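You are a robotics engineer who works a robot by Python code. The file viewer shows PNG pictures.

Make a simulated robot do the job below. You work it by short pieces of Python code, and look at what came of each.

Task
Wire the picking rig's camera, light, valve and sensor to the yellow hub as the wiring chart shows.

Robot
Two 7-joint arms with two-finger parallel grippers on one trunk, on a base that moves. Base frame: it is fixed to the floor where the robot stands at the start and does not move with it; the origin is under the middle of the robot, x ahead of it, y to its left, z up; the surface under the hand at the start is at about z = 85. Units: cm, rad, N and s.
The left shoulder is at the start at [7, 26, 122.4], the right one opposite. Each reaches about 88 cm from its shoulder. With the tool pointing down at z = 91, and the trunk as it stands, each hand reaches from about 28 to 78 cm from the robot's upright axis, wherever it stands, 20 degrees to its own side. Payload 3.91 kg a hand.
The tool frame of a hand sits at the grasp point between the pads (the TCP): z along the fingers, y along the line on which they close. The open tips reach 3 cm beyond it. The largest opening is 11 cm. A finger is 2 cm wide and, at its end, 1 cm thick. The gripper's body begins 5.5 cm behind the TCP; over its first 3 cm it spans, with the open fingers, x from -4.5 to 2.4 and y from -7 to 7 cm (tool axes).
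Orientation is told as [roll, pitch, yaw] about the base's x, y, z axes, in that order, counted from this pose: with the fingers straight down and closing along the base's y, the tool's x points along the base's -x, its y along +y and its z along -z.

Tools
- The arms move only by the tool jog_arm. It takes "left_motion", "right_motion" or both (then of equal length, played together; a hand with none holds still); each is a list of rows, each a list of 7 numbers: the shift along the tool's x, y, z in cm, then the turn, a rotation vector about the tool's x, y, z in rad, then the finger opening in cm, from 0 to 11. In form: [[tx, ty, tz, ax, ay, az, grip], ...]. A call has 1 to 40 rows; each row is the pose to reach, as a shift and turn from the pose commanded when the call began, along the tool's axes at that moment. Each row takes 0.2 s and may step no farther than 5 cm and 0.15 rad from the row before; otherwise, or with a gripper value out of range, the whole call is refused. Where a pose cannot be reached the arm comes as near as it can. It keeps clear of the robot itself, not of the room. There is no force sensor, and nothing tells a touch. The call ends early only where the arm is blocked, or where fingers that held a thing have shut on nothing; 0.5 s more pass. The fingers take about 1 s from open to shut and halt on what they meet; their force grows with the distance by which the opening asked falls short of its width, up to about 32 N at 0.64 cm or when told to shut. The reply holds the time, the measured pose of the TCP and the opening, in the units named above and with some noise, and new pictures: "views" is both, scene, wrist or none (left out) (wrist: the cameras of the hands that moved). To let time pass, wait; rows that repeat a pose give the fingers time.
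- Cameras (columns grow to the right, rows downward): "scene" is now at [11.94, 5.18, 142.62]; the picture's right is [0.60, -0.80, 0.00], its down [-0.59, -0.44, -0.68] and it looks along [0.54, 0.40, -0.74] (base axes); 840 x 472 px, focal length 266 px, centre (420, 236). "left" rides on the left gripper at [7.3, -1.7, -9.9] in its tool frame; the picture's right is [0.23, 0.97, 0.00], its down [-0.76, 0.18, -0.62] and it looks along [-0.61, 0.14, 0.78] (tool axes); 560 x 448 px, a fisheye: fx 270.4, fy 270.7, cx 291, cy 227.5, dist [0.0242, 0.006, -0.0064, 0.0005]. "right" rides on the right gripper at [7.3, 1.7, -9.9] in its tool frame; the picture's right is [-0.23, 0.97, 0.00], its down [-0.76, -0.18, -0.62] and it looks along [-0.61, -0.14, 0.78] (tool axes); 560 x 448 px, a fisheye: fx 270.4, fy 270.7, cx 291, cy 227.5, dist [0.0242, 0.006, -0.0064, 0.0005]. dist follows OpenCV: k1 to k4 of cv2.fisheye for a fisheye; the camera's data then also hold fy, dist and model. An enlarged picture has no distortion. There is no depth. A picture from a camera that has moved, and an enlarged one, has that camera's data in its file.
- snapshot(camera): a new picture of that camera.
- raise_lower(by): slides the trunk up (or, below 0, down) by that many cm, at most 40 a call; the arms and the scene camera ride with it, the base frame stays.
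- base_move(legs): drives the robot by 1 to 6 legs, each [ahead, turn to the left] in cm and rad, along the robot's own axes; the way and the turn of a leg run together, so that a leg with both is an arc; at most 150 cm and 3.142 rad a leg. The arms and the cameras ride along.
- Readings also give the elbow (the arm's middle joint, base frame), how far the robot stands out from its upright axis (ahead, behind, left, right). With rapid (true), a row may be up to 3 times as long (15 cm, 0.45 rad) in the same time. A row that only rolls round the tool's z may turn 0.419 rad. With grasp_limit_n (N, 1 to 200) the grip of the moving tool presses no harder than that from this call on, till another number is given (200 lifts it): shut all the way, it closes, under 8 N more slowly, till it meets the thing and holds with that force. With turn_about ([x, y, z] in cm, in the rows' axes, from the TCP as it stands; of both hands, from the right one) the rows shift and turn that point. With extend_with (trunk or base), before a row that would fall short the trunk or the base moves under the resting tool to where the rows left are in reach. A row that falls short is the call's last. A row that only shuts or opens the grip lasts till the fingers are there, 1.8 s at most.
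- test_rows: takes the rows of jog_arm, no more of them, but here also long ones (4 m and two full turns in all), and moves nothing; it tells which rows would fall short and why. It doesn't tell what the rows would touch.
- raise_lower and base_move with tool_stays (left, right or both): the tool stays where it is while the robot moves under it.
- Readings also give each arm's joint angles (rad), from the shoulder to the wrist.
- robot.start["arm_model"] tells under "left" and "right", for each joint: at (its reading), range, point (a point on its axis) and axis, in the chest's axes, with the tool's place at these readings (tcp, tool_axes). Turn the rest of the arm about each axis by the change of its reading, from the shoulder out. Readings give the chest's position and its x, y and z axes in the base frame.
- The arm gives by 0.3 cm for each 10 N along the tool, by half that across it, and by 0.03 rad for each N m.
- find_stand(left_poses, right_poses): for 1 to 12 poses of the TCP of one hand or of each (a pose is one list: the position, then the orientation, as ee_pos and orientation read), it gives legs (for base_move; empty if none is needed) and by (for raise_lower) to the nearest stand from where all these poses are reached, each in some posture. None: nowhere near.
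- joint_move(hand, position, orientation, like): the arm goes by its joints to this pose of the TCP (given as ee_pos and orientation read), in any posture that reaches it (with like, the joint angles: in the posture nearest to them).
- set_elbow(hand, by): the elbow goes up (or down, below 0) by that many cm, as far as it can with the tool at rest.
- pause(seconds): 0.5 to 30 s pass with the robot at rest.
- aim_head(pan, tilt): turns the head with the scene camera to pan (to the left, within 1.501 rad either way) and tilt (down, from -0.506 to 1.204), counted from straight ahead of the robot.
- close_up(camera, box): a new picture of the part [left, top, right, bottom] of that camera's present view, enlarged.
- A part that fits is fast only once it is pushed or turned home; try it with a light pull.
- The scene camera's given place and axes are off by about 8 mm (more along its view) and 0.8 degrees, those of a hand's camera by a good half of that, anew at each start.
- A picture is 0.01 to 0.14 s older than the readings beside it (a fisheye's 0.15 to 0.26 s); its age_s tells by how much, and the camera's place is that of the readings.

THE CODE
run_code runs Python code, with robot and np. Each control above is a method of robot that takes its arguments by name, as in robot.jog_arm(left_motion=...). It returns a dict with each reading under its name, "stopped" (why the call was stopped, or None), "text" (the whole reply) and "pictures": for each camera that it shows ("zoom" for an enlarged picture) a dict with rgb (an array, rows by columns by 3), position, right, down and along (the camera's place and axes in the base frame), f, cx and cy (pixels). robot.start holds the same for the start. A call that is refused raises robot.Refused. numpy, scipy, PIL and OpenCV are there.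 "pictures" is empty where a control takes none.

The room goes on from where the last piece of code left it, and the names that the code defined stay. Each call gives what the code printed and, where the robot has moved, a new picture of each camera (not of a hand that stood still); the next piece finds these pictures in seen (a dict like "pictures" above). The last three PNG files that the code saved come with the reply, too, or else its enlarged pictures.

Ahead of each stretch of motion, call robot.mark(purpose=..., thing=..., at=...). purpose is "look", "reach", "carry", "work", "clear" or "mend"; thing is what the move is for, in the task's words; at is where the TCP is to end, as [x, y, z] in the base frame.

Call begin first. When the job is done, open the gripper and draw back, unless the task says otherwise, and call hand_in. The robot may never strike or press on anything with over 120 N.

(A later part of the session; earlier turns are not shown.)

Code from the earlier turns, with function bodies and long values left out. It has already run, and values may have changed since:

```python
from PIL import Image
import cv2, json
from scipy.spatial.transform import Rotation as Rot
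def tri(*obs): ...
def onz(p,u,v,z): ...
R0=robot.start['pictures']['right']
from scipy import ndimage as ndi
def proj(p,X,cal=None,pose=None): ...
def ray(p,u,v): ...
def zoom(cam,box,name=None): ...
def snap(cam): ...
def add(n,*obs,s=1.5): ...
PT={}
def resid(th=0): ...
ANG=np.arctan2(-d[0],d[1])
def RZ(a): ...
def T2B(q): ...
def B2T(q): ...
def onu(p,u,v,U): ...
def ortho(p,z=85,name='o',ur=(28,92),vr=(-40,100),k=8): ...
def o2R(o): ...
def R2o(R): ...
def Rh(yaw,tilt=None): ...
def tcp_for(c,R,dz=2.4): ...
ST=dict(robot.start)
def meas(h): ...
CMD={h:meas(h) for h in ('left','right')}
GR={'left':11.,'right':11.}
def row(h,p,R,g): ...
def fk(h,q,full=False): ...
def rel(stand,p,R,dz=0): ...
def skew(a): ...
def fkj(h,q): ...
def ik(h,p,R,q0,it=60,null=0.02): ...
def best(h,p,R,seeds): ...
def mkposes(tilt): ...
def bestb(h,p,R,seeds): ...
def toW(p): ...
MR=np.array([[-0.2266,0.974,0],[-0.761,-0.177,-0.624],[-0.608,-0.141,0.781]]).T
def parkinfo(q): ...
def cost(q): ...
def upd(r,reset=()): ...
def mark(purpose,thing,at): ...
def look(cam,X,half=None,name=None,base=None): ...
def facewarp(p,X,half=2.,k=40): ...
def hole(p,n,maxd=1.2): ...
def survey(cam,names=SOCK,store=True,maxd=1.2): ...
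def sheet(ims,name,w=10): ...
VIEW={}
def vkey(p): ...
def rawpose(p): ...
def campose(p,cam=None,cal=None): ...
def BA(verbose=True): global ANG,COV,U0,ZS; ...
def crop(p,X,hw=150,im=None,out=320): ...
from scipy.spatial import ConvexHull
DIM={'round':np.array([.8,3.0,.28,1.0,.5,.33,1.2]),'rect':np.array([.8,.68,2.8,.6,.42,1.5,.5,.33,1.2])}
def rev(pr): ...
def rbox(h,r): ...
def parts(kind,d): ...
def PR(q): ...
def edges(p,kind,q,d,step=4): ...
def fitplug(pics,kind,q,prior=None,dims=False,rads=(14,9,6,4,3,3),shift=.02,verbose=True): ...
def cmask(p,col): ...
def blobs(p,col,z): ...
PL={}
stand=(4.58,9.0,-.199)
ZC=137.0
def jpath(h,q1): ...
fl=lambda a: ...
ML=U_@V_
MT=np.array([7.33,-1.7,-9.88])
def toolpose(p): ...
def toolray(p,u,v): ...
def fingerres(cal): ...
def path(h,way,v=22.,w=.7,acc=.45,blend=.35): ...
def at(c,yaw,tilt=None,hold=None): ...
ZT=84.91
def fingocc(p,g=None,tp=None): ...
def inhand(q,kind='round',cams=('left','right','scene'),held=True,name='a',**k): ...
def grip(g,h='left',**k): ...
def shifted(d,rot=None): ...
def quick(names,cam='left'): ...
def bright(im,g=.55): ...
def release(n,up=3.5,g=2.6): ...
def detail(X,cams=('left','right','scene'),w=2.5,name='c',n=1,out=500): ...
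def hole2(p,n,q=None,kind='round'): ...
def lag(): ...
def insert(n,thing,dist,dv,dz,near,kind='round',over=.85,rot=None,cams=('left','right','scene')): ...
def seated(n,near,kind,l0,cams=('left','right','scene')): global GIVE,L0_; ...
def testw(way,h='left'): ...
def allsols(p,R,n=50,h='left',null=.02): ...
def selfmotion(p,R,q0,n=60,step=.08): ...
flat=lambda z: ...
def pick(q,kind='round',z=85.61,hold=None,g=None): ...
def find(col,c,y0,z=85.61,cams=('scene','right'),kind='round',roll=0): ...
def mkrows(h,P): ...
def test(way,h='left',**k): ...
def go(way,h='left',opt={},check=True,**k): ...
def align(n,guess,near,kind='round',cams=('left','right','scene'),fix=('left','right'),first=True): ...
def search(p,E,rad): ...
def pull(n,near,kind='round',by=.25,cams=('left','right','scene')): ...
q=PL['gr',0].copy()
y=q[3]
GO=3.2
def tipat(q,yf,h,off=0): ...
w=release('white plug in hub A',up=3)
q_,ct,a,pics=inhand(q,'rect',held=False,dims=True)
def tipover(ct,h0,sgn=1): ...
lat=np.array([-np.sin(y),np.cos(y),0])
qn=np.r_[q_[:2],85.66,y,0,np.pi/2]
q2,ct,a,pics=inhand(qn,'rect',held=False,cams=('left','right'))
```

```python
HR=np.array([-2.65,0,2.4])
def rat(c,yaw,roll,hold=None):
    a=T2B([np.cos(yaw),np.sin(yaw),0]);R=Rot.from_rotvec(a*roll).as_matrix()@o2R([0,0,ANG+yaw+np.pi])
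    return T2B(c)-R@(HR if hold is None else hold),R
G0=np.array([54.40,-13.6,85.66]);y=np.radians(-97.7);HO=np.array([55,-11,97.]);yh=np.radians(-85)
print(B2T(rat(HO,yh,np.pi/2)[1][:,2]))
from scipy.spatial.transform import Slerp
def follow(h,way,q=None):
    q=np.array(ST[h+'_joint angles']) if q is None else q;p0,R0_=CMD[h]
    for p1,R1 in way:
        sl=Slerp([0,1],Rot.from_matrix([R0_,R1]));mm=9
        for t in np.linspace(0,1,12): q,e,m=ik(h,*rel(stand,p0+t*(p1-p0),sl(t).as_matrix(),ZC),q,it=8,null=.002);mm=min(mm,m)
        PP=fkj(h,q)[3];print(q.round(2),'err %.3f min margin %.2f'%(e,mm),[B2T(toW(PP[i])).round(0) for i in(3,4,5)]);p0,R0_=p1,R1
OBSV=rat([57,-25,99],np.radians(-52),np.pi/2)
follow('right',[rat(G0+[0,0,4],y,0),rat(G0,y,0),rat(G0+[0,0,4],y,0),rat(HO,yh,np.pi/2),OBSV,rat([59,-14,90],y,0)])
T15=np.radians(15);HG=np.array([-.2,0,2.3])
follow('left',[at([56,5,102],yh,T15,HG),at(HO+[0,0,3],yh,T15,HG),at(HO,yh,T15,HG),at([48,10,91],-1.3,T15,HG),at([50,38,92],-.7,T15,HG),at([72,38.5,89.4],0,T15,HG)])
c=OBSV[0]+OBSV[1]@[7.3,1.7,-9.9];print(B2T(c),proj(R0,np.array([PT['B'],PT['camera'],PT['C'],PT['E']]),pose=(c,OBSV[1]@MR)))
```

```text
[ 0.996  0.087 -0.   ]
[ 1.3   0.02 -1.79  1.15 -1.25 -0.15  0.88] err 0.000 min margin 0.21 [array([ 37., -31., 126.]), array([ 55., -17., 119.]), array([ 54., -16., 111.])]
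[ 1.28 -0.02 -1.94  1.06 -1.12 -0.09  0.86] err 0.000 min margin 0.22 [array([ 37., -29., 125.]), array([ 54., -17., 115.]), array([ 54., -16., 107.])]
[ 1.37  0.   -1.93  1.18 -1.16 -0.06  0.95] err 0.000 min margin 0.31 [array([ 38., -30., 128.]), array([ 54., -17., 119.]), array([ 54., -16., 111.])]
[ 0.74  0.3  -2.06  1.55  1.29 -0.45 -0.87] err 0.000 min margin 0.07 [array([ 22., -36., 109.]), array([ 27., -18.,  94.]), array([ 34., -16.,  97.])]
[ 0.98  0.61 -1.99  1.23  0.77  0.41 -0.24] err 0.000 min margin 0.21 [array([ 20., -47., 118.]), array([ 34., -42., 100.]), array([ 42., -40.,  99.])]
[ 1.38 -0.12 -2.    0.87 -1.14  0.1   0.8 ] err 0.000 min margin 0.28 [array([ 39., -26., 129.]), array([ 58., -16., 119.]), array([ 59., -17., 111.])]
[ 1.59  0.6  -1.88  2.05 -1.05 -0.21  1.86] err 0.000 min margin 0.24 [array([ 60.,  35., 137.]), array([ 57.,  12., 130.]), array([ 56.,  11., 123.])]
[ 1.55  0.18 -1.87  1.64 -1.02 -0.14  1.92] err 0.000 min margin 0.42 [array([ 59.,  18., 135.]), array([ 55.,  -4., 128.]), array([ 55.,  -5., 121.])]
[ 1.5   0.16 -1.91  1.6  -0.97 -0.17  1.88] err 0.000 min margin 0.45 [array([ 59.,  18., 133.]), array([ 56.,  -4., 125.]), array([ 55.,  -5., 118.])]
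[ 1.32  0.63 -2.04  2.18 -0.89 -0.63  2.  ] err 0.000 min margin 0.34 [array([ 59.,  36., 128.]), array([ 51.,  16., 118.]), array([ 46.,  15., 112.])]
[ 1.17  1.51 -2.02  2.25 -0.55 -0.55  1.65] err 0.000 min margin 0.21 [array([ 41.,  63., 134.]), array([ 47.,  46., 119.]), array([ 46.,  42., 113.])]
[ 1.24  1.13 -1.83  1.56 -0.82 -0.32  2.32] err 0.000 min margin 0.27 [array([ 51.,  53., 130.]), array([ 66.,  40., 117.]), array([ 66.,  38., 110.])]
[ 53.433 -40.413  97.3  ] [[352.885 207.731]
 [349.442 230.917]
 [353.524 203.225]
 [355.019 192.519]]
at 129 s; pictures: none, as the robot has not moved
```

```python
HO=np.array([55.,-12,97.]);yh=np.radians(-52)
follow('right',[rat(G0+[0,0,4],y,0),rat(G0,y,0),rat(G0+[0,0,3],y,0),rat(HO,yh,np.pi/2),rat([59,-14,90],y,0)])
LW=at([55,3,101],-1.2,T15,HG)
follow('left',[LW,at(HO+[0,0,3],yh,T15,HG),at(HO,yh,T15,HG),at([50,10,91],-1.2,T15,HG),at([52,38,92],-.7,T15,HG),at([72,38.5,89.4],0,T15,HG)])
o=rat(HO,yh,np.pi/2);c=o[0]+o[1]@[7.3,1.7,-9.9];print(B2T(c),proj(R0,np.array([PT['B'],PT['camera'],PT['C'],PT['E']]),pose=(c,o[1]@MR)))
def path(h,way,v=22.,w=.7,acc=.45):
    p0,Rs=CMD[h];N=[np.r_[p0,GR[h]]];T=[0];RS=[Rs]
    for W in way:
        n=np.r_[W[0],W[2]];d=n-N[-1];ang=Rot.from_matrix(RS[-1].T@W[1]).magnitude()
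        T.append(T[-1]+max(np.linalg.norm(d[:3])/(W[3] if len(W)>3 else v),ang/w,abs(d[3])/12,.05));N.append(n);RS.append(W[1])
    N=np.array(N);tt=np.arange(-acc,T[-1]+acc,.005);Q=Slerp(T,Rot.from_matrix(RS))(np.clip(tt,0,T[-1])).as_quat()
    Q*=np.r_[1,np.cumprod(np.sign((Q[1:]*Q[:-1]).sum(1)))][:,None]
    X=np.c_[np.array([np.interp(tt,T,N[:,k]) for k in range(4)]).T,Q]
    X=ndi.uniform_filter1d(X,int(acc/.005)|1,axis=0,mode='nearest');n=int(np.ceil((T[-1]+acc)/.2))
    ts=np.linspace(-acc/2,T[-1]+acc/2,n+1)[1:];Y=np.array([np.interp(ts,tt,X[:,k]) for k in range(8)]).T;Y[-1]=X[-1]
    return [(y[:3],Rot.from_quat(y[4:]).as_matrix(),float(np.clip(round(y[3],4),0,11))) for y in Y]
def pad(h,P,n,before=0): 
    P=[(*CMD[h],GR[h])]*before+P;return P+[P[-1]]*(n-len(P))
def both(lw,rw,dl=0,dr=0,dry=False,**k):
    PL_,PR_=path('left',lw,**k),path('right',rw,**k);n=max(len(PL_)+dl,len(PR_)+dr)
    P=dict(left=pad('left',PL_,n,dl),right=pad('right',PR_,n,dr));s=int(np.ceil(n/40))
    rows={h+'_motion':mkrows(h,P[h])[::-1][::s][::-1] for h in P}
    t=robot.test_rows(**rows)['text']
    if dry: return n,t
    assert s==1 and 'would fall short' not in t,t
    r=upd(robot.jog_arm(**rows))
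    for h in P:
        CMD[h]=P[h][-1][:2];GR[h]=P[h][-1][2];p,R=meas(h)
        print(h,'t',r['time_s'],'rows',n,'at',B2T(p).round(2),'err',B2T(p-CMD[h][0]).round(2),(B2T(Rot.from_matrix(R@CMD[h][1].T).as_rotvec())*1e3).round(0),'grip',r[h+'_gripper_width'],'q',r[h+'_joint angles'])
    if r['stopped']:
        print(r['text'])
        for h in P: CMD[h]=meas(h)
        raise RuntimeError(r['stopped'])
lw=[(*shifted([0,1,3]),3.2),(*LW,3.2)]
rw=[(*rat(G0+[0,-2,7],y,0),2.4),(*rat(G0+[0,0,2.3],y,0),2.4,10)]
print(both(lw,rw,dr=3,dry=True))
rw2=rw+[(*rat(G0,y,0),2.4),(*rat(G0+[0,0,3],y,0),2.4),(*rat(HO,yh,np.pi/2),2.4)]
print(both(lw,rw2,dr=3,dry=True))
print(both(lw+[(LW[0]+[0,0,.1],LW[1],3.2,.015),(*at(HO+[0,0,3],yh,T15,HG),3.2),(*at(HO,yh,T15,HG),3.2)],rw2,dr=3,dry=True))
```

```text
[ 1.3   0.02 -1.79  1.15 -1.25 -0.15  0.88] err 0.000 min margin 0.21 [array([ 37., -31., 126.]), array([ 55., -17., 119.]), array([ 54., -16., 111.])]
[ 1.28 -0.02 -1.94  1.06 -1.12 -0.09  0.86] err 0.000 min margin 0.22 [array([ 37., -29., 125.]), array([ 54., -17., 115.]), array([ 54., -16., 107.])]
[ 1.35 -0.   -1.94  1.16 -1.15 -0.06  0.93] err 0.000 min margin 0.32 [array([ 38., -30., 128.]), array([ 54., -17., 118.]), array([ 54., -16., 110.])]
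[ 0.91  0.48 -2.02  1.42  0.77  0.16 -0.47] err 0.000 min margin 0.32 [array([ 22., -43., 115.]), array([ 33., -31.,  98.]), array([ 40., -27.,  97.])]
[ 1.34 -0.11 -1.88  0.83 -1.2   0.01  0.73] err 0.000 min margin 0.26 [array([ 39., -26., 127.]), array([ 59., -17., 119.]), array([ 59., -17., 111.])]
[ 1.55  0.51 -1.87  2.07 -1.1  -0.33  2.25] err 0.000 min margin 0.24 [array([ 60.,  31., 135.]), array([ 55.,   9., 129.]), array([ 53.,   8., 122.])]
[ 1.55  0.08 -1.88  1.64 -1.13 -0.27  2.59] err 0.000 min margin 0.34 [array([ 58.,  15., 135.]), array([ 52.,  -7., 128.]), array([ 51.,  -8., 121.])]
[ 1.5   0.07 -1.92  1.59 -1.07 -0.3   2.55] err 0.000 min margin 0.34 [array([ 57.,  15., 133.]), array([ 52.,  -7., 125.]), array([ 51.,  -8., 118.])]
[ 1.36  0.62 -2.07  2.14 -0.85 -0.61  2.07] err 0.000 min margin 0.38 [array([ 59.,  36., 129.]), array([ 52.,  16., 118.]), array([ 48.,  15., 112.])]
[ 1.24  1.49 -2.05  2.2  -0.59 -0.51  1.67] err 0.000 min margin 0.25 [array([ 41.,  62., 134.]), array([ 49.,  45., 119.]), array([ 48.,  42., 113.])]
[ 1.27  1.13 -1.87  1.56 -0.8  -0.31  2.34] err 0.000 min margin 0.32 [array([ 51.,  53., 131.]), array([ 66.,  40., 117.]), array([ 66.,  38., 110.])]
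[ 51.433 -27.413  95.3  ] [[345.726 187.404]
 [344.352 219.785]
 [345.95  180.792]
 [346.436 164.689]]
(18, 'every row is in reach')
(32, 'every row is in reach')
(45, 'every row is in reach')
at 129 s; pictures: scene
```

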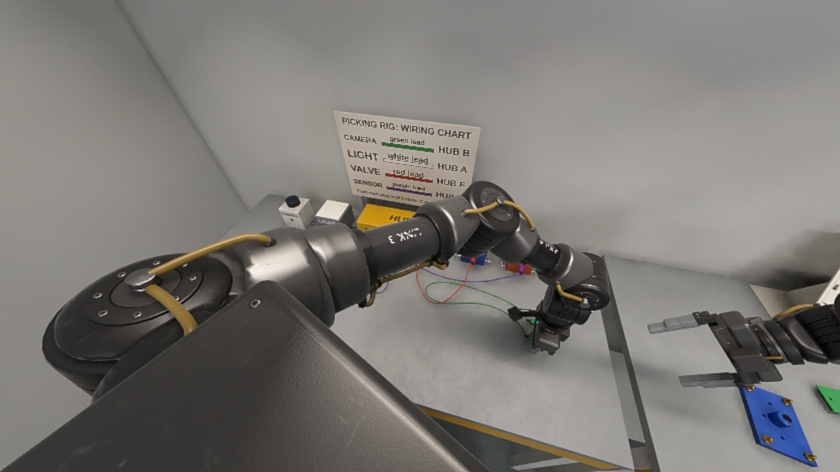

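```python
HO=np.array([55.,-12,98.5]);LW=at([55,4,102],-1.2,T15,HG)
lw=[(*shifted([0,1,3]),3.2),(*LW,3.2)]
mark('reach','green lead, first plug, by its nose',rat(G0,y,0)[0])
both(lw,rw,dr=3)
U_,_,V_=np.linalg.svd(np.diag([1,-1,1])@ML@np.diag([-1,1,1]));MR=U_@V_;MTR=MT*[1,-1,1]
def toolpose(p):
    o,R=rawpose(p);c=VIEW.get(vkey(p),np.zeros(6));o=o+R@c[:3];R=R@cv2.Rodrigues(c[3:])[0]
    M,T=(ML,MT) if p['cam']=='left' else (MR,MTR);Rt=R@M.T;return o-Rt@T,Rt
def occ2(p):
    out=[]
    for h in('left','right'):
        t,R=toolpose(snap(h));g=ST[h+'_gripper_width'];oy=(R.T@(campose(p)[0]-t))[1]
        for s in(-1,1):
            X=np.array([[x,s*y,z] for x in(-1.02,1.02) for y in(g/2,g/2+1.1) for z in(-3,3.02)])@R.T+t
            if s*oy>g/2 and ((X-p['position'])@p['along']).min()>1:
                uv=proj(p,X);out.append(uv[ConvexHull(uv).vertices].astype(np.float32))
    p['occ']=out
def gfit(q,h,cams,held=False,name='a',**k):
    b=snap(h);t,R=toolpose(b);pics=[]
    for cam in cams:
        bb=snap(cam);p=look(cam,T2B(q[:3]),half=None if cam=='scene' else max(25,950/np.linalg.norm(T2B(q[:3])-bb['position'])),base=bb)
        if p is None: continue
        occ2(p);p['shift']=.003 if cam==h else .1;pics.append(p)
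    def prior(x):
        c,Rp=PR(x);c=R.T@(c-t);Rp=R.T@Rp
        return np.array([c[1]/.07,Rp[1,0]/.015,Rp[1,2 if h=='left' else 1]/.015])
    q,d,ims=fitplug(pics,'rect',q,prior=prior if held else None,**k);sheet(ims,name);c,Rp=PR(q)
    for hh in('left','right'):
        tt,RR=toolpose(snap(hh));print(hh,'in tool',RR.T@(c-tt),'axis',RR.T@Rp[:,0],'side',RR.T@Rp[:,1],'cam-cmd',B2T(tt-CMD[hh][0]))
    return q,R.T@(c-t),R.T@Rp
q2,ct,Rt=gfit(np.r_[G0,y,0,np.pi/2],'right',('right','left','scene'))
```

```text
left t 133.4 rows 18 at [ 54.67   4.6  104.24] err [-0.04 -0.14  0.07] [ 2. -4.  3.] grip 3.18 q [1.557, 0.541, -1.831, 2.103, -1.145, -0.319, 2.262]
right t 133.4 rows 18 at [ 54.21 -16.18  90.34] err [ 0.16  0.05 -0.02] [ 2.  1. -1.] grip 2.45 q [1.272, 0.01, -1.798, 1.098, -1.234, -0.162, 0.841]
plug [ 54.323 -13.681  85.481] [-97.8  -0.1  91. ] sd [0.012 0.035 0.048] [0.2 0.4 0.4] shift cm [[0.0, -0.0], [0.28, 0.11], [0.02, -0.2]] 
left in tool [-11.523  -7.265  22.246] axis [-0.845 -0.486  0.221] side [-0.248 -0.008 -0.969] cam-cmd [ 0.124 -0.109 -0.114]
right in tool [-2.685 -0.001  5.04 ] axis [ 1.    -0.001  0.002] side [ 0.002  0.017 -1.   ] cam-cmd [-0.09  -0.099  0.168]
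at 133 s; pictures: scene, right, left, a.png
```

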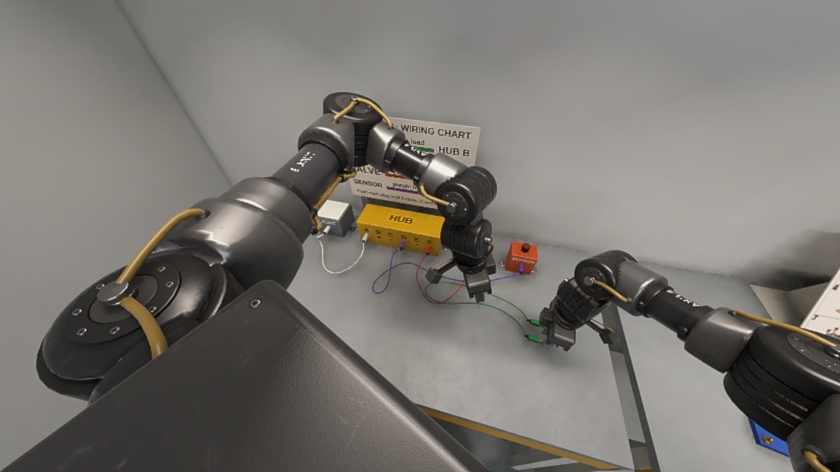

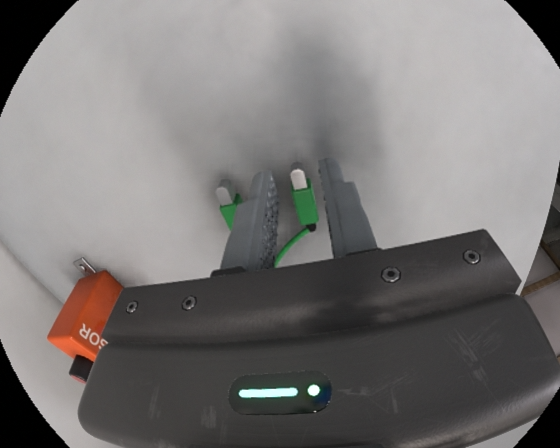

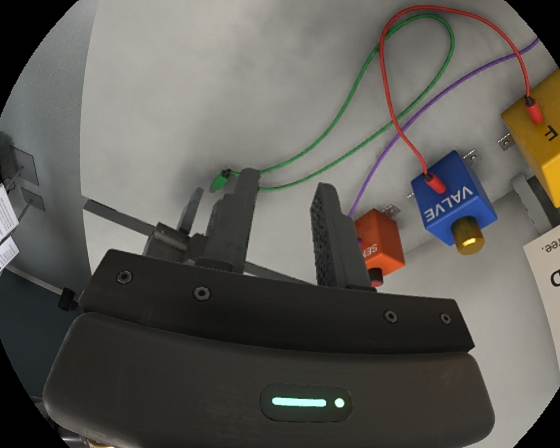

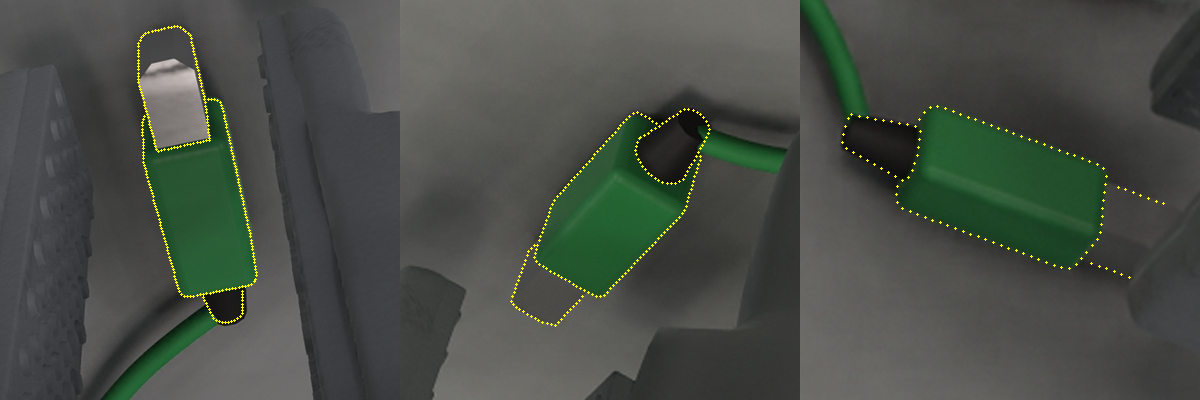

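```python
ra=zoom('right',[240,155,300,215]);rb=zoom('right',[295,145,355,205]);t,R=toolpose(ra);g=ST['right_gripper_width']/2+.035;ims=[]
for p,s in((ra,-1),(rb,1)):
    im=bright(p['rgb'],.7).copy();uv=proj(p,np.array([[x,s*g,3] for x in(.96,-.96)])@R.T+t);print(uv)
    for u in uv: cv2.circle(im,(int(u[0]),int(u[1])),4,(255,0,0),1)
    ims.append(im)
sheet(ims,'a')
```

```text
[[285.08  191.153]
 [357.01  417.768]]
[[200.812 195.892]
 [246.96  434.071]]
at 133 s; pictures: a.png
```

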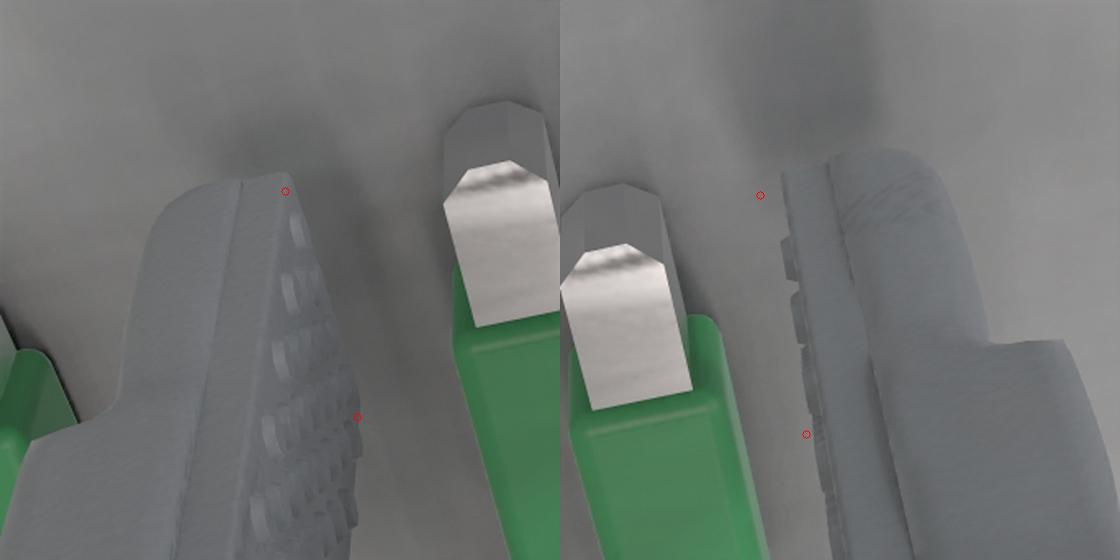

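```python
p,R=CMD['right']
go([(p+[0,0,-2.28],R,2.4,5)],h='right',acc=.3)
grip(0,'right')
q2,ct,Rt=gfit(np.r_[G0,y,0,np.pi/2],'right',('right','left','scene'))
```

```text
t 134.4 rows 4 at [ 54.14 -16.12  88.18] err [0.09 0.11 0.1 ] [ 2.  1. -1.] grip 2.45 q [1.234, -0.01, -1.82, 1.026, -1.19, -0.162, 0.796]
t 135.2 grip 0.67 [0.114 0.115 0.09 ]
plug [ 54.473 -13.631  85.475] [-98.4  -0.6  90.5] sd [0.018 0.056 0.074] [0.3 0.5 0.6] shift cm [[0.0, -0.0], [0.13, 0.04], [0.06, -0.03]] 
left in tool [-11.542  -7.124  22.249] axis [-0.843 -0.495  0.211] side [-0.246  0.005 -0.969] cam-cmd [ 0.137 -0.091 -0.125]
right in tool [-2.51   0.047  2.736] axis [ 1.     0.012 -0.008] side [-0.008  0.008 -1.   ] cam-cmd [0.141 0.106 0.135]
at 135 s; pictures: scene, right, a.png
```

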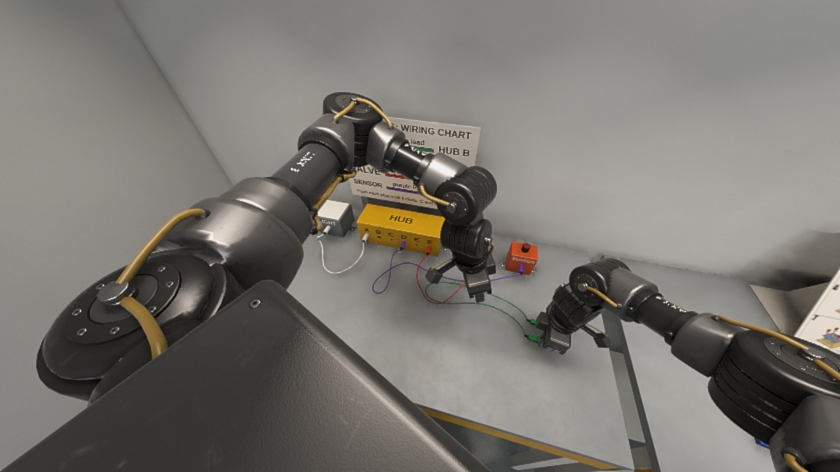

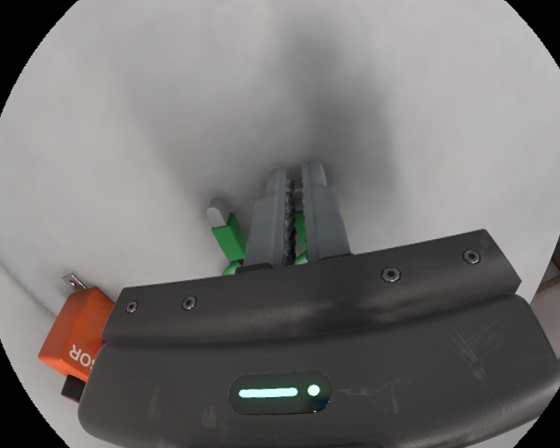

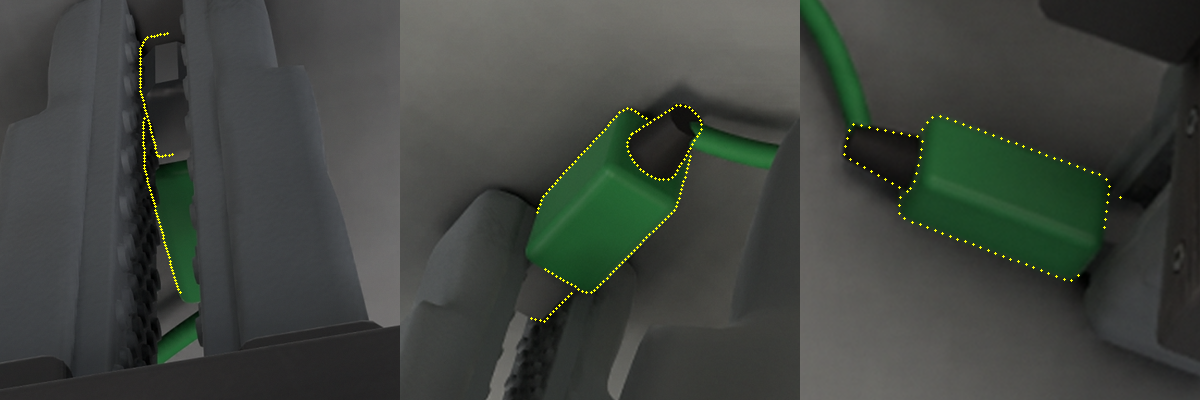

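```python
HR=np.array([-2.55,0,2.5])
rw=[(CMD['right'][0]+[0,0,3],CMD['right'][1],0,12),(*rat(HO,yh,np.pi/2),0)]
lw=[(*at(HO+[-.8,1,4],yh,T15,HG),3.2,16)]
mark('carry','green lead, first plug, turned flat for the hand-over',rat(HO,yh,np.pi/2)[0])
both(lw,rw,dl=len(path('right',rw))-3)
q2,ct,Rt=gfit(np.r_[HO,yh,0,0],'left',('left','scene'),rads=(25,14,9,6,4,3,3))
```

```text
left t 139.7 rows 20 at [ 53.62 -10.37 104.7 ] err [-0.1   0.    0.03] [2. 4. 1.] grip 3.18 q [1.557, 0.113, -1.785, 1.717, -1.232, -0.272, 2.637]
right t 139.7 rows 20 at [ 54.65 -15.62  98.47] err [ 0.05 -0.08 -0.03] [ 2. -0.  2.] grip 0.67 q [0.866, 0.527, -1.874, 1.497, 0.639, 0.171, -0.555]
plug [ 54.986 -12.152  98.165] [-52.5  -1.4   0.2] sd [0.035 0.036 0.057] [0.2 0.5 0.6] shift cm [[0.0, -0.0], [0.06, 0.02]] 
left in tool [-0.56  -0.174  6.863] axis [-0.973 -0.013  0.23 ] side [-0.014  1.    -0.002] cam-cmd [ 0.007  0.139 -0.009]
right in tool [-2.364  0.368  2.372] axis [ 1.    -0.023 -0.009] side [ 0.009 -0.001  1.   ] cam-cmd [-0.029  0.074  0.031]
at 140 s; pictures: scene, right, left, a.png
```

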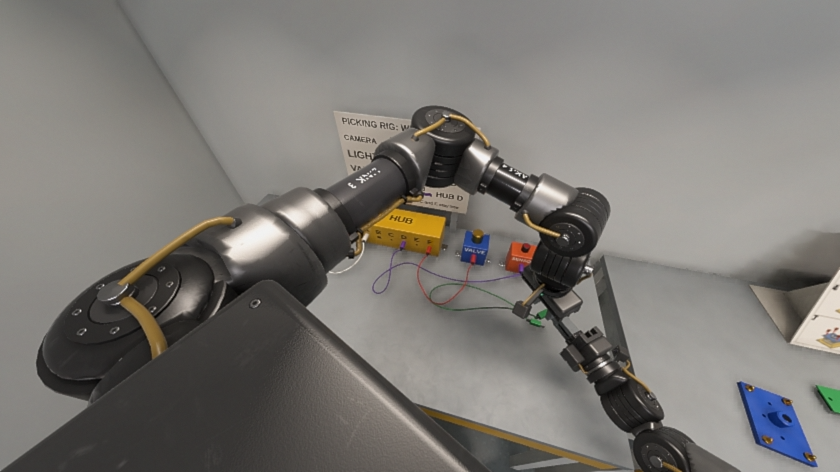

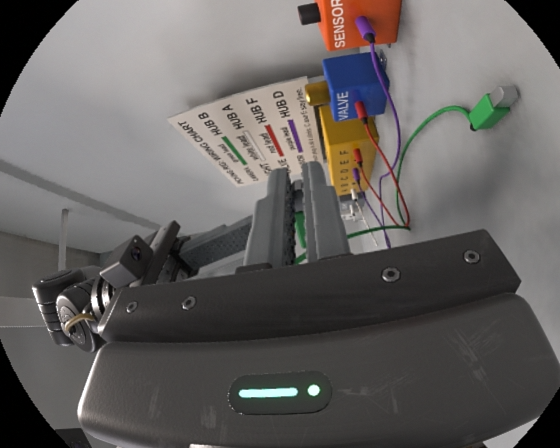

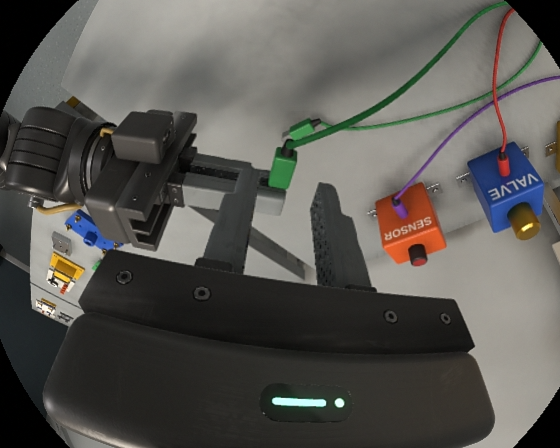

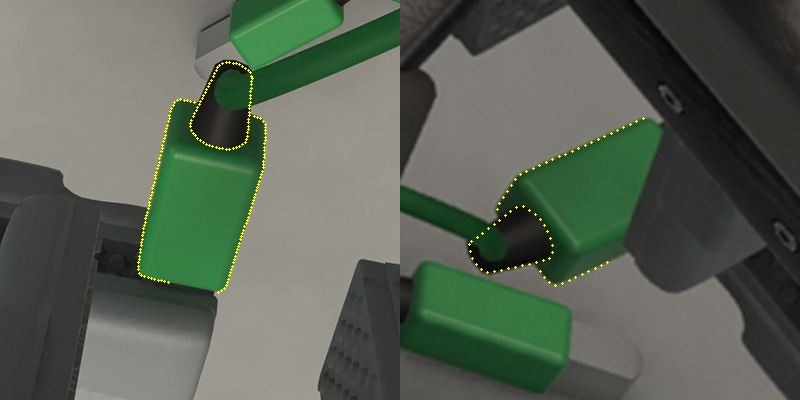

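```python
def hofit(q,dims=False,name='a'):
    bl=snap('left');t,R=toolpose(bl);tr,Rr=toolpose(snap('right'));tr=(tr+meas('right')[0]+CMD['right'][0])/3
    pics=[look('left',T2B(q[:3]),half=55),look('scene',T2B(q[:3]))]
    for p,s in zip(pics,(.003,.1)): occ2(p);p['shift']=s
    q,d,ims=fitplug(pics,'rect',q,dims=dims,prior=lambda x:np.array([(PR(x)[0]-tr)@Rr[:,1]/.02,PR(x)[1][:,0]@Rr[:,1]/.01,PR(x)[1][:,1]@Rr[:,1]/.01]),rads=(20,12,8,5,4,3,3));sheet(ims,name)
    c,Rp=PR(q);print('left',R.T@(c-t),R.T@Rp[:,0],'right',Rr.T@(c-tr));return q,d
q2,d=hofit(q2,True)
```

```text
plug [ 54.784 -11.944  98.5  ] [-52.3  -0.2   0. ] sd [0.015 0.016 0.02 ] [0.2 0.5 0.5] shift cm [[0.0, -0.0], [0.13, 0.04]] [0.732 0.613 2.765 0.6   0.4   1.4   0.424 0.354 1.004]
left [-0.367 -0.205  6.466] [-0.968 -0.008  0.251] right [-2.732  0.001  2.359]
at 140 s; pictures: a.png
```

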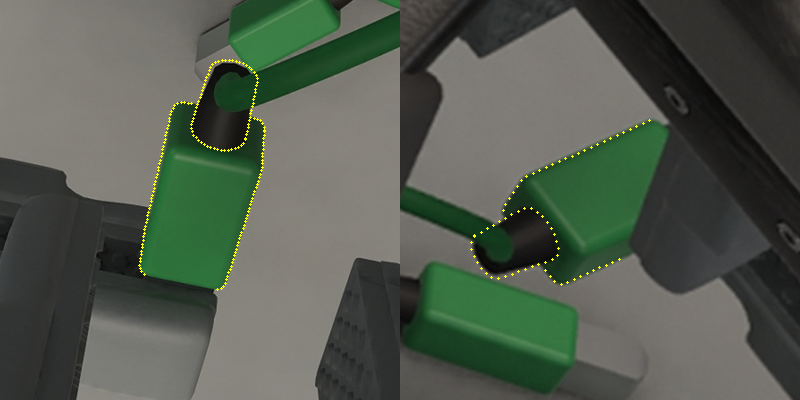

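```python
DIM['rect']=np.array([.735,.617,2.775,.6,.4,1.35,.43,.27,1.0]);HG=np.array([-.25,0,2.3])
def take(q):
    t,R=toolpose(snap('left'));c,_=PR(q);d=R.T@(c-t)-HG;p,Rc=CMD['left']
    mark('reach','green lead, plug body from the right hand',p+Rc@d)
    go([(p+Rc@(d-[0,0,1.8]),Rc,2.6,10),(p+Rc@d,Rc,2.6,5)],acc=.3)
take(q2)
q2,d=hofit(q2)
```

```text
t 141.0 rows 5 at [ 54.34 -11.38 100.68] err [0.05 0.06 0.  ] [2. 4. 1.] grip 2.58 q [1.478, 0.084, -1.82, 1.602, -1.168, -0.314, 2.541]
plug [ 54.436 -11.855  98.472] [-52.3   0.6   0.2] sd [0.016 0.015 0.018] [0.2 0.2 0.4] shift cm [[0.0, -0.0], [0.18, -0.25]] 
left [ 0.083 -0.08   2.058] [-0.965 -0.006  0.264] right [-3.016  0.03   2.135]
at 141 s; pictures: scene, left, a.png
```

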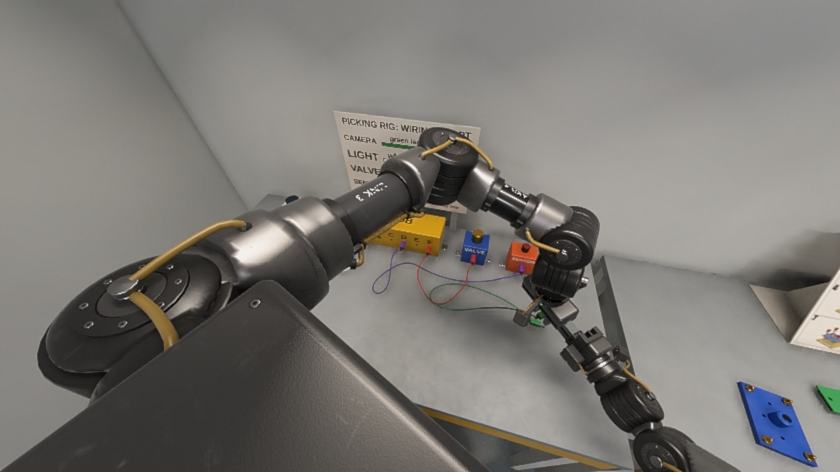

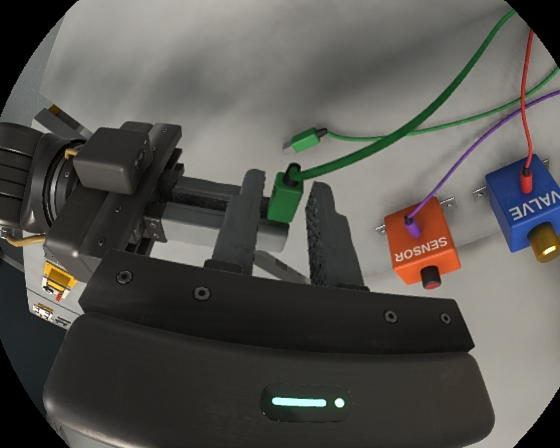

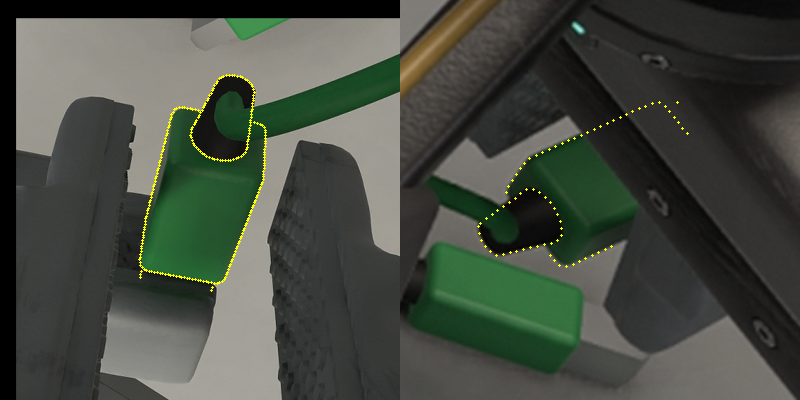

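```python
p,R=CMD['left']
go([(p+R@[.25,-.05,-.05],R,2.0,3)],acc=.2)
grip(0)
mark('clear','right hand from the green plug',CMD['right'][0])
grip(3.5,'right')
q2,ct,Rt=gfit(q2,'left',('left','right'),held=True,rads=(20,14,9,6,4,3,3))
```

```text
t 141.8 rows 2 at [ 54.13 -11.22 100.7 ] err [0.04 0.06 0.04] [2. 4. 1.] grip 1.97 q [1.478, 0.087, -1.82, 1.616, -1.173, -0.319, 2.552]
t 142.4 grip 1.37 [0.076 0.06  0.03 ]
t 143.2 grip 3.49 [ 0.042 -0.116 -0.06 ]
plug [ 54.717 -12.021  98.349] [-52.1  -0.7  -0.2] sd [0.046 0.041 0.051] [0.3 0.4 0.7] shift cm [[-0.0, -0.0], [-0.11, -0.11]] 
left in tool [-0.453  0.009  2.46 ] axis [-0.97  -0.005  0.242] side [-0.004  1.     0.002] cam-cmd [-0.033  0.086 -0.047]
right in tool [-2.668  0.16   2.275] axis [ 1.    -0.012 -0.002] side [0.002 0.005 1.   ] cam-cmd [-0.032  0.025  0.008]
at 143 s; pictures: scene, right, left, a.png
```

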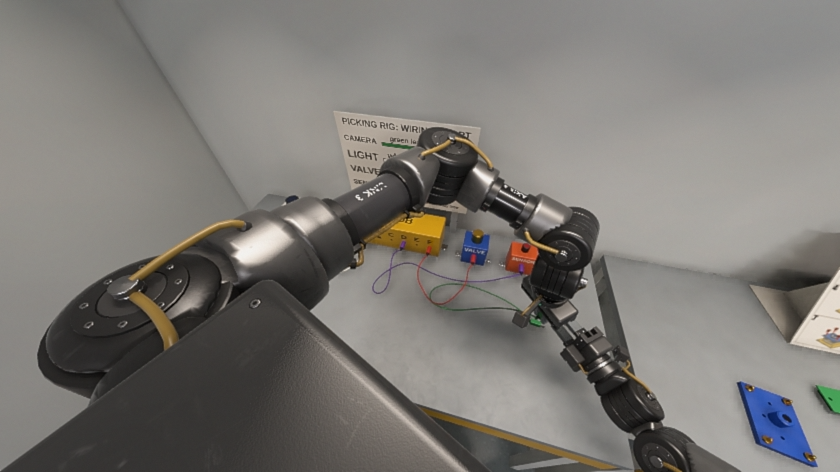

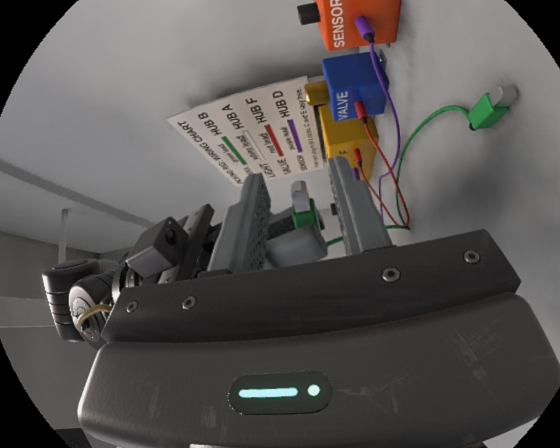

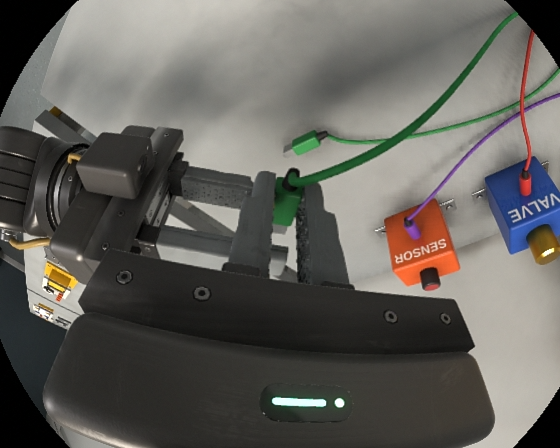

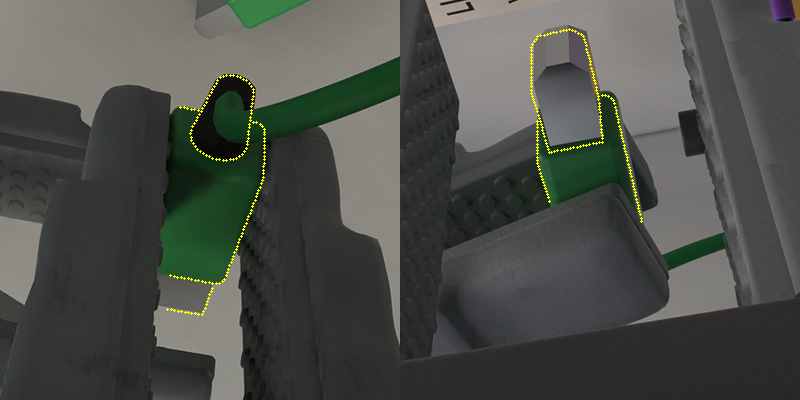

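```python
def sidecheck(q):
    t,R=toolpose(snap('left'));p=look('right',T2B(q[:3]),half=48);im=bright(p['rgb'],.75).copy();g=ST['left_gripper_width']/2+.04
    F=proj(p,np.array([[x,s*g,3] for s in(-1,1) for x in(.96,-.96)])@R.T+t);print(F)
    for u in F: cv2.circle(im,(int(u[0]),int(u[1])),3,(255,0,0),1)
    c,Rp=PR(q);N=proj(p,np.array([[x,a*.6,b*.4] for x in(1.39,2.55) for a in(-1,1) for b in(-1,1)])@Rp.T+c);print(N,p['f']/((c-p['position'])@p['along']))
    for u in N: cv2.circle(im,(int(u[0]),int(u[1])),3,(255,255,0),1)
    Image.fromarray(cv2.resize(im,None,fx=2,fy=2,interpolation=cv2.INTER_CUBIC)).save('a.png')
sidecheck(q2)
```

```text
[[384.566 398.789]
 [306.423 270.465]
 [371.36  309.289]
 [297.872 184.146]]
[[290.038 200.548]
 [207.663 216.74 ]
 [283.701 130.281]
 [206.312 146.078]
 [264.73   99.173]
 [178.411 117.113]
 [259.691  31.956]
 [178.832  49.347]] 97.16665666753913
at 143 s; pictures: a.png
```

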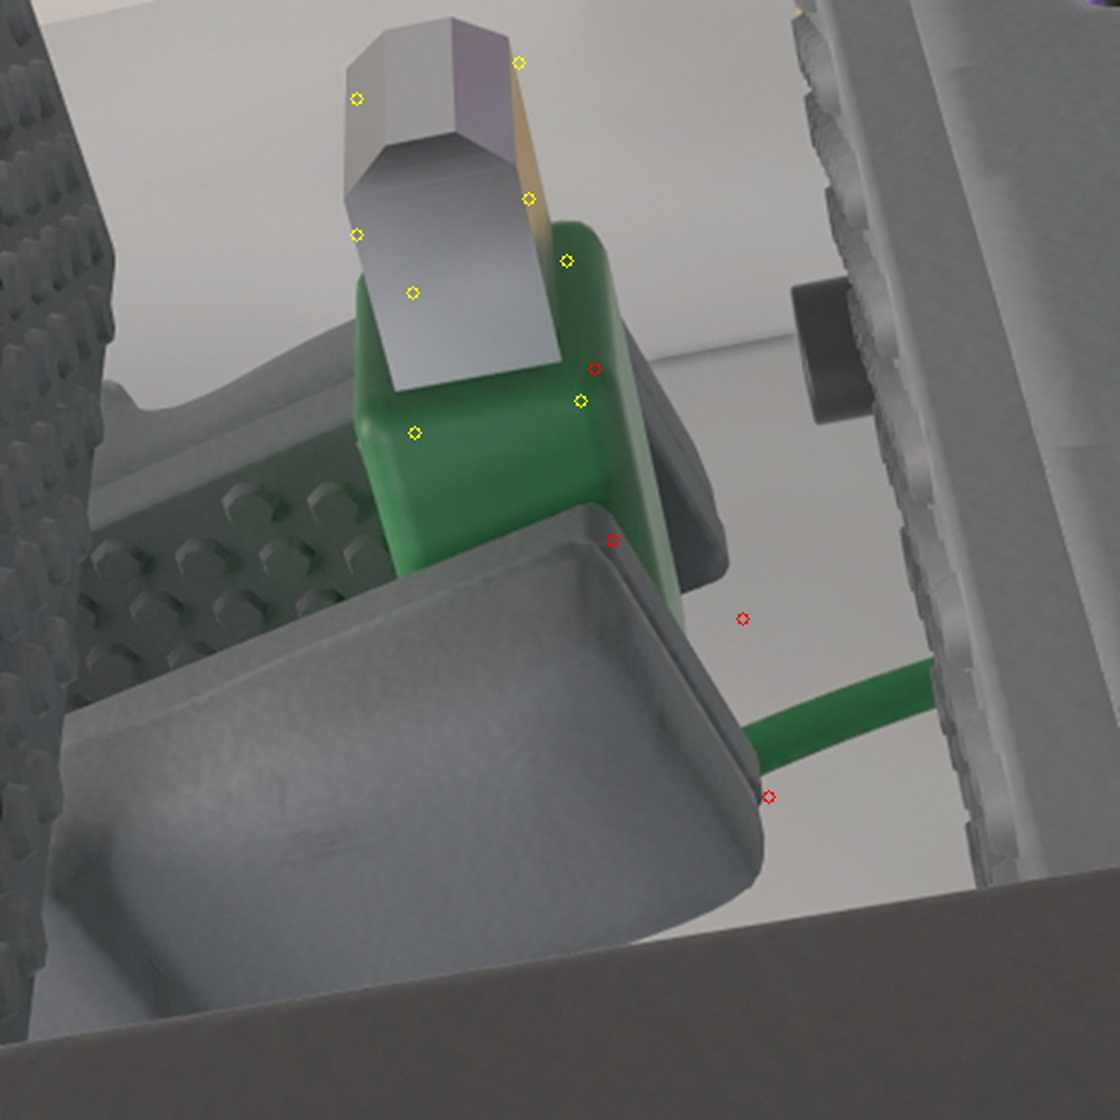

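```python
S=B2T(PT['B']);H=np.array([-.45,0,2.44]);TL=np.radians(14.8);ax=np.array([np.cos(yh),np.sin(yh),0])
mark('carry','green lead to hub B',at(S+[-3.55,0,0],0,TL,H)[0])
lw=[(*shifted(-3*ax),0,12),(*at([49,8,91],-1.1,TL,H),0),(*at([51,35,91],-.7,TL,H),0),(*at([62,38.4,91.5],-.2,TL,H),0),(*at(S+[-6,0,.4],0,TL,H),0,14),(*at(S+[-3.5,-.1,.1],0,TL,H),0,7)]
both(lw,[(*CMD['right'],8)],dr=4,v=18)
def quick(names,cam='left',rn=('sensor','valve','F','E')):
    import io,contextlib
    with contextlib.redirect_stdout(io.StringIO()):
        survey(cam,names);survey('right',['E','C'])
    BA(False)
q_,ct,a=align('B',[-3.55,0,0],['C','E','camera'],'rect',cams=('left','right'))
ortho(look('scene',T2B([58,20,85]),half=170),85.2,'c');
```

```text
left t 148.5 rows 25 at [71.39 38.33 91.59] err [ 0.07 -0.04 -0.16] [ 5. -1.  6.] grip 1.38 q [1.278, 1.119, -1.883, 1.559, -0.808, -0.309, 2.347]
right t 148.5 rows 25 at [ 54.7  -15.59  98.46] err [ 0.1  -0.04 -0.04] [0. 1. 2.] grip 7.97 q [0.866, 0.527, -1.873, 1.496, 0.637, 0.171, -0.553]
rms 0.51 max 3.3 ang 10.91 U0 75.875 ZS 89.408 [-9.324  5.703 20.462 24.964 29.469 33.975 38.48  42.983 57.748 72.78 ]
left hole offset [ 0.    0.01 -0.  ] score 3.4
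right hole offset [ 0.   -0.22  0.05] score 6.1
rms 0.51 max 3.2 ang 10.91 U0 75.876 ZS 89.414 [-9.326  5.703 20.463 24.965 29.47  33.976 38.482 42.985 57.75  72.782]
plug [72.125 38.449 89.39 ] [ 0.  -0.4  0.3] sd [0.052 0.012 0.046] [0.3 0.4 0.5] shift cm [[-0.0, 0.0], [0.02, -0.03]] 
in tool [-0.379 -0.007  2.352] tilt 14.31 yaw -0.21 tool by cam - cmd [-0.149  0.057 -0.177] [5.1 1.5 4.3]
to socket: centre [3.752 0.033 0.025] tip [0.953 0.03  0.006]
at 149 s; pictures: scene, right, left, a.png, b.png, c.png
```

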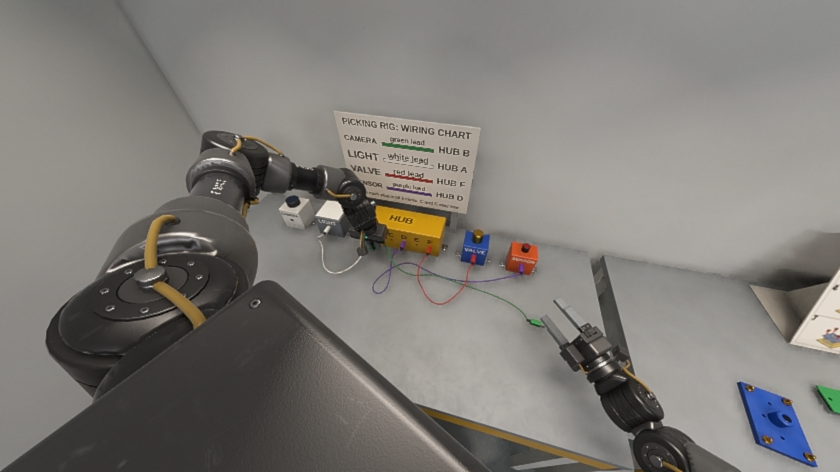

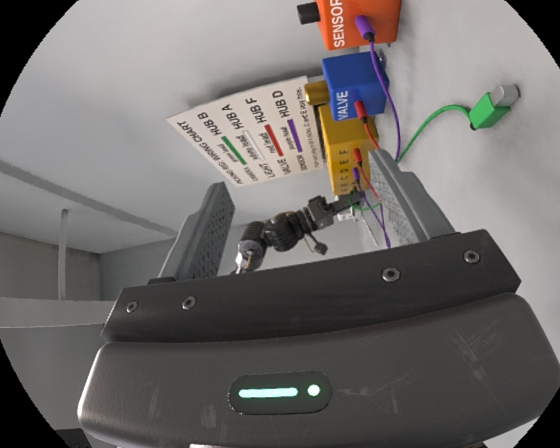

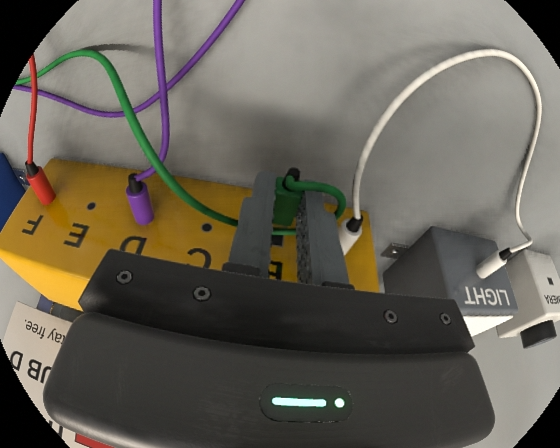

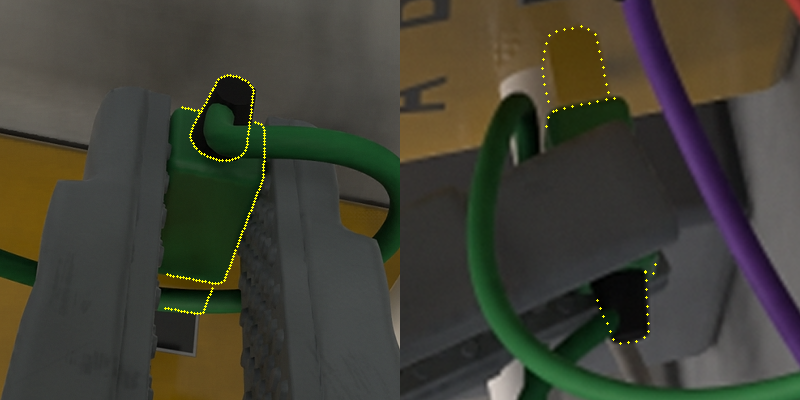

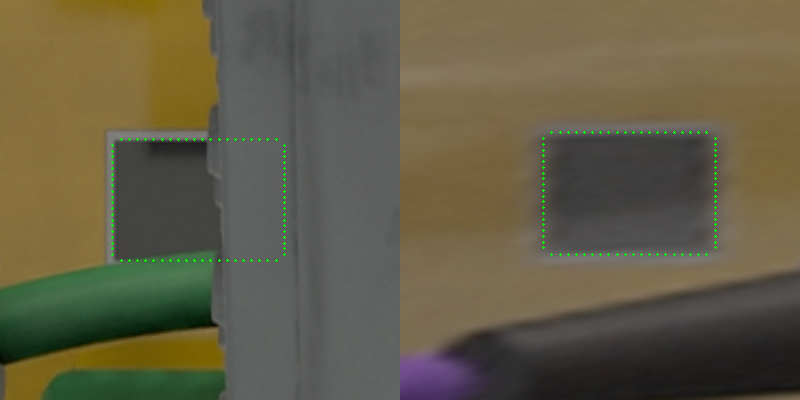

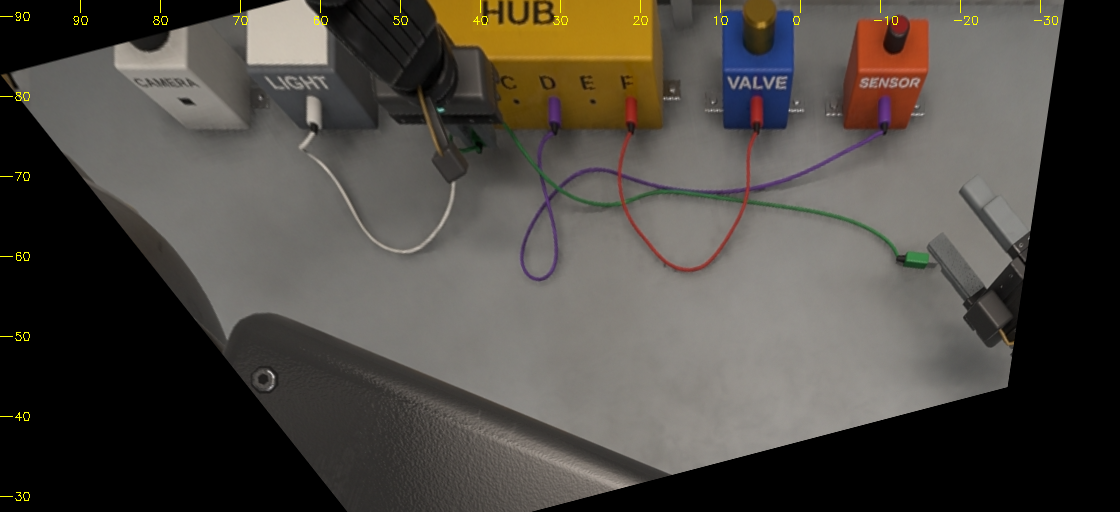

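```python
detail(T2B([73.5,38.5,90.3]),w=4.5,out=560)
p=look('right',PT['B'],half=25);o=look('left',PT['B'],half=70)
im=bright(p['rgb'],.6).copy()
for X in ([75.88,38.48,89.41],[74.9,37.88,89.81],[74.9,37.88,89.01],[73.55,37.88,89.81],[73.55,37.88,89.01]):
    u=proj(p,T2B(X));cv2.circle(im,(int(u[0]),int(u[1])),1,(255,0,0),-1)
Image.fromarray(crop(p,T2B([74.3,38,89.6]),110,im=im,out=800)).save('b.png')
```

```text
at 149 s; pictures: c.png, b.png
```

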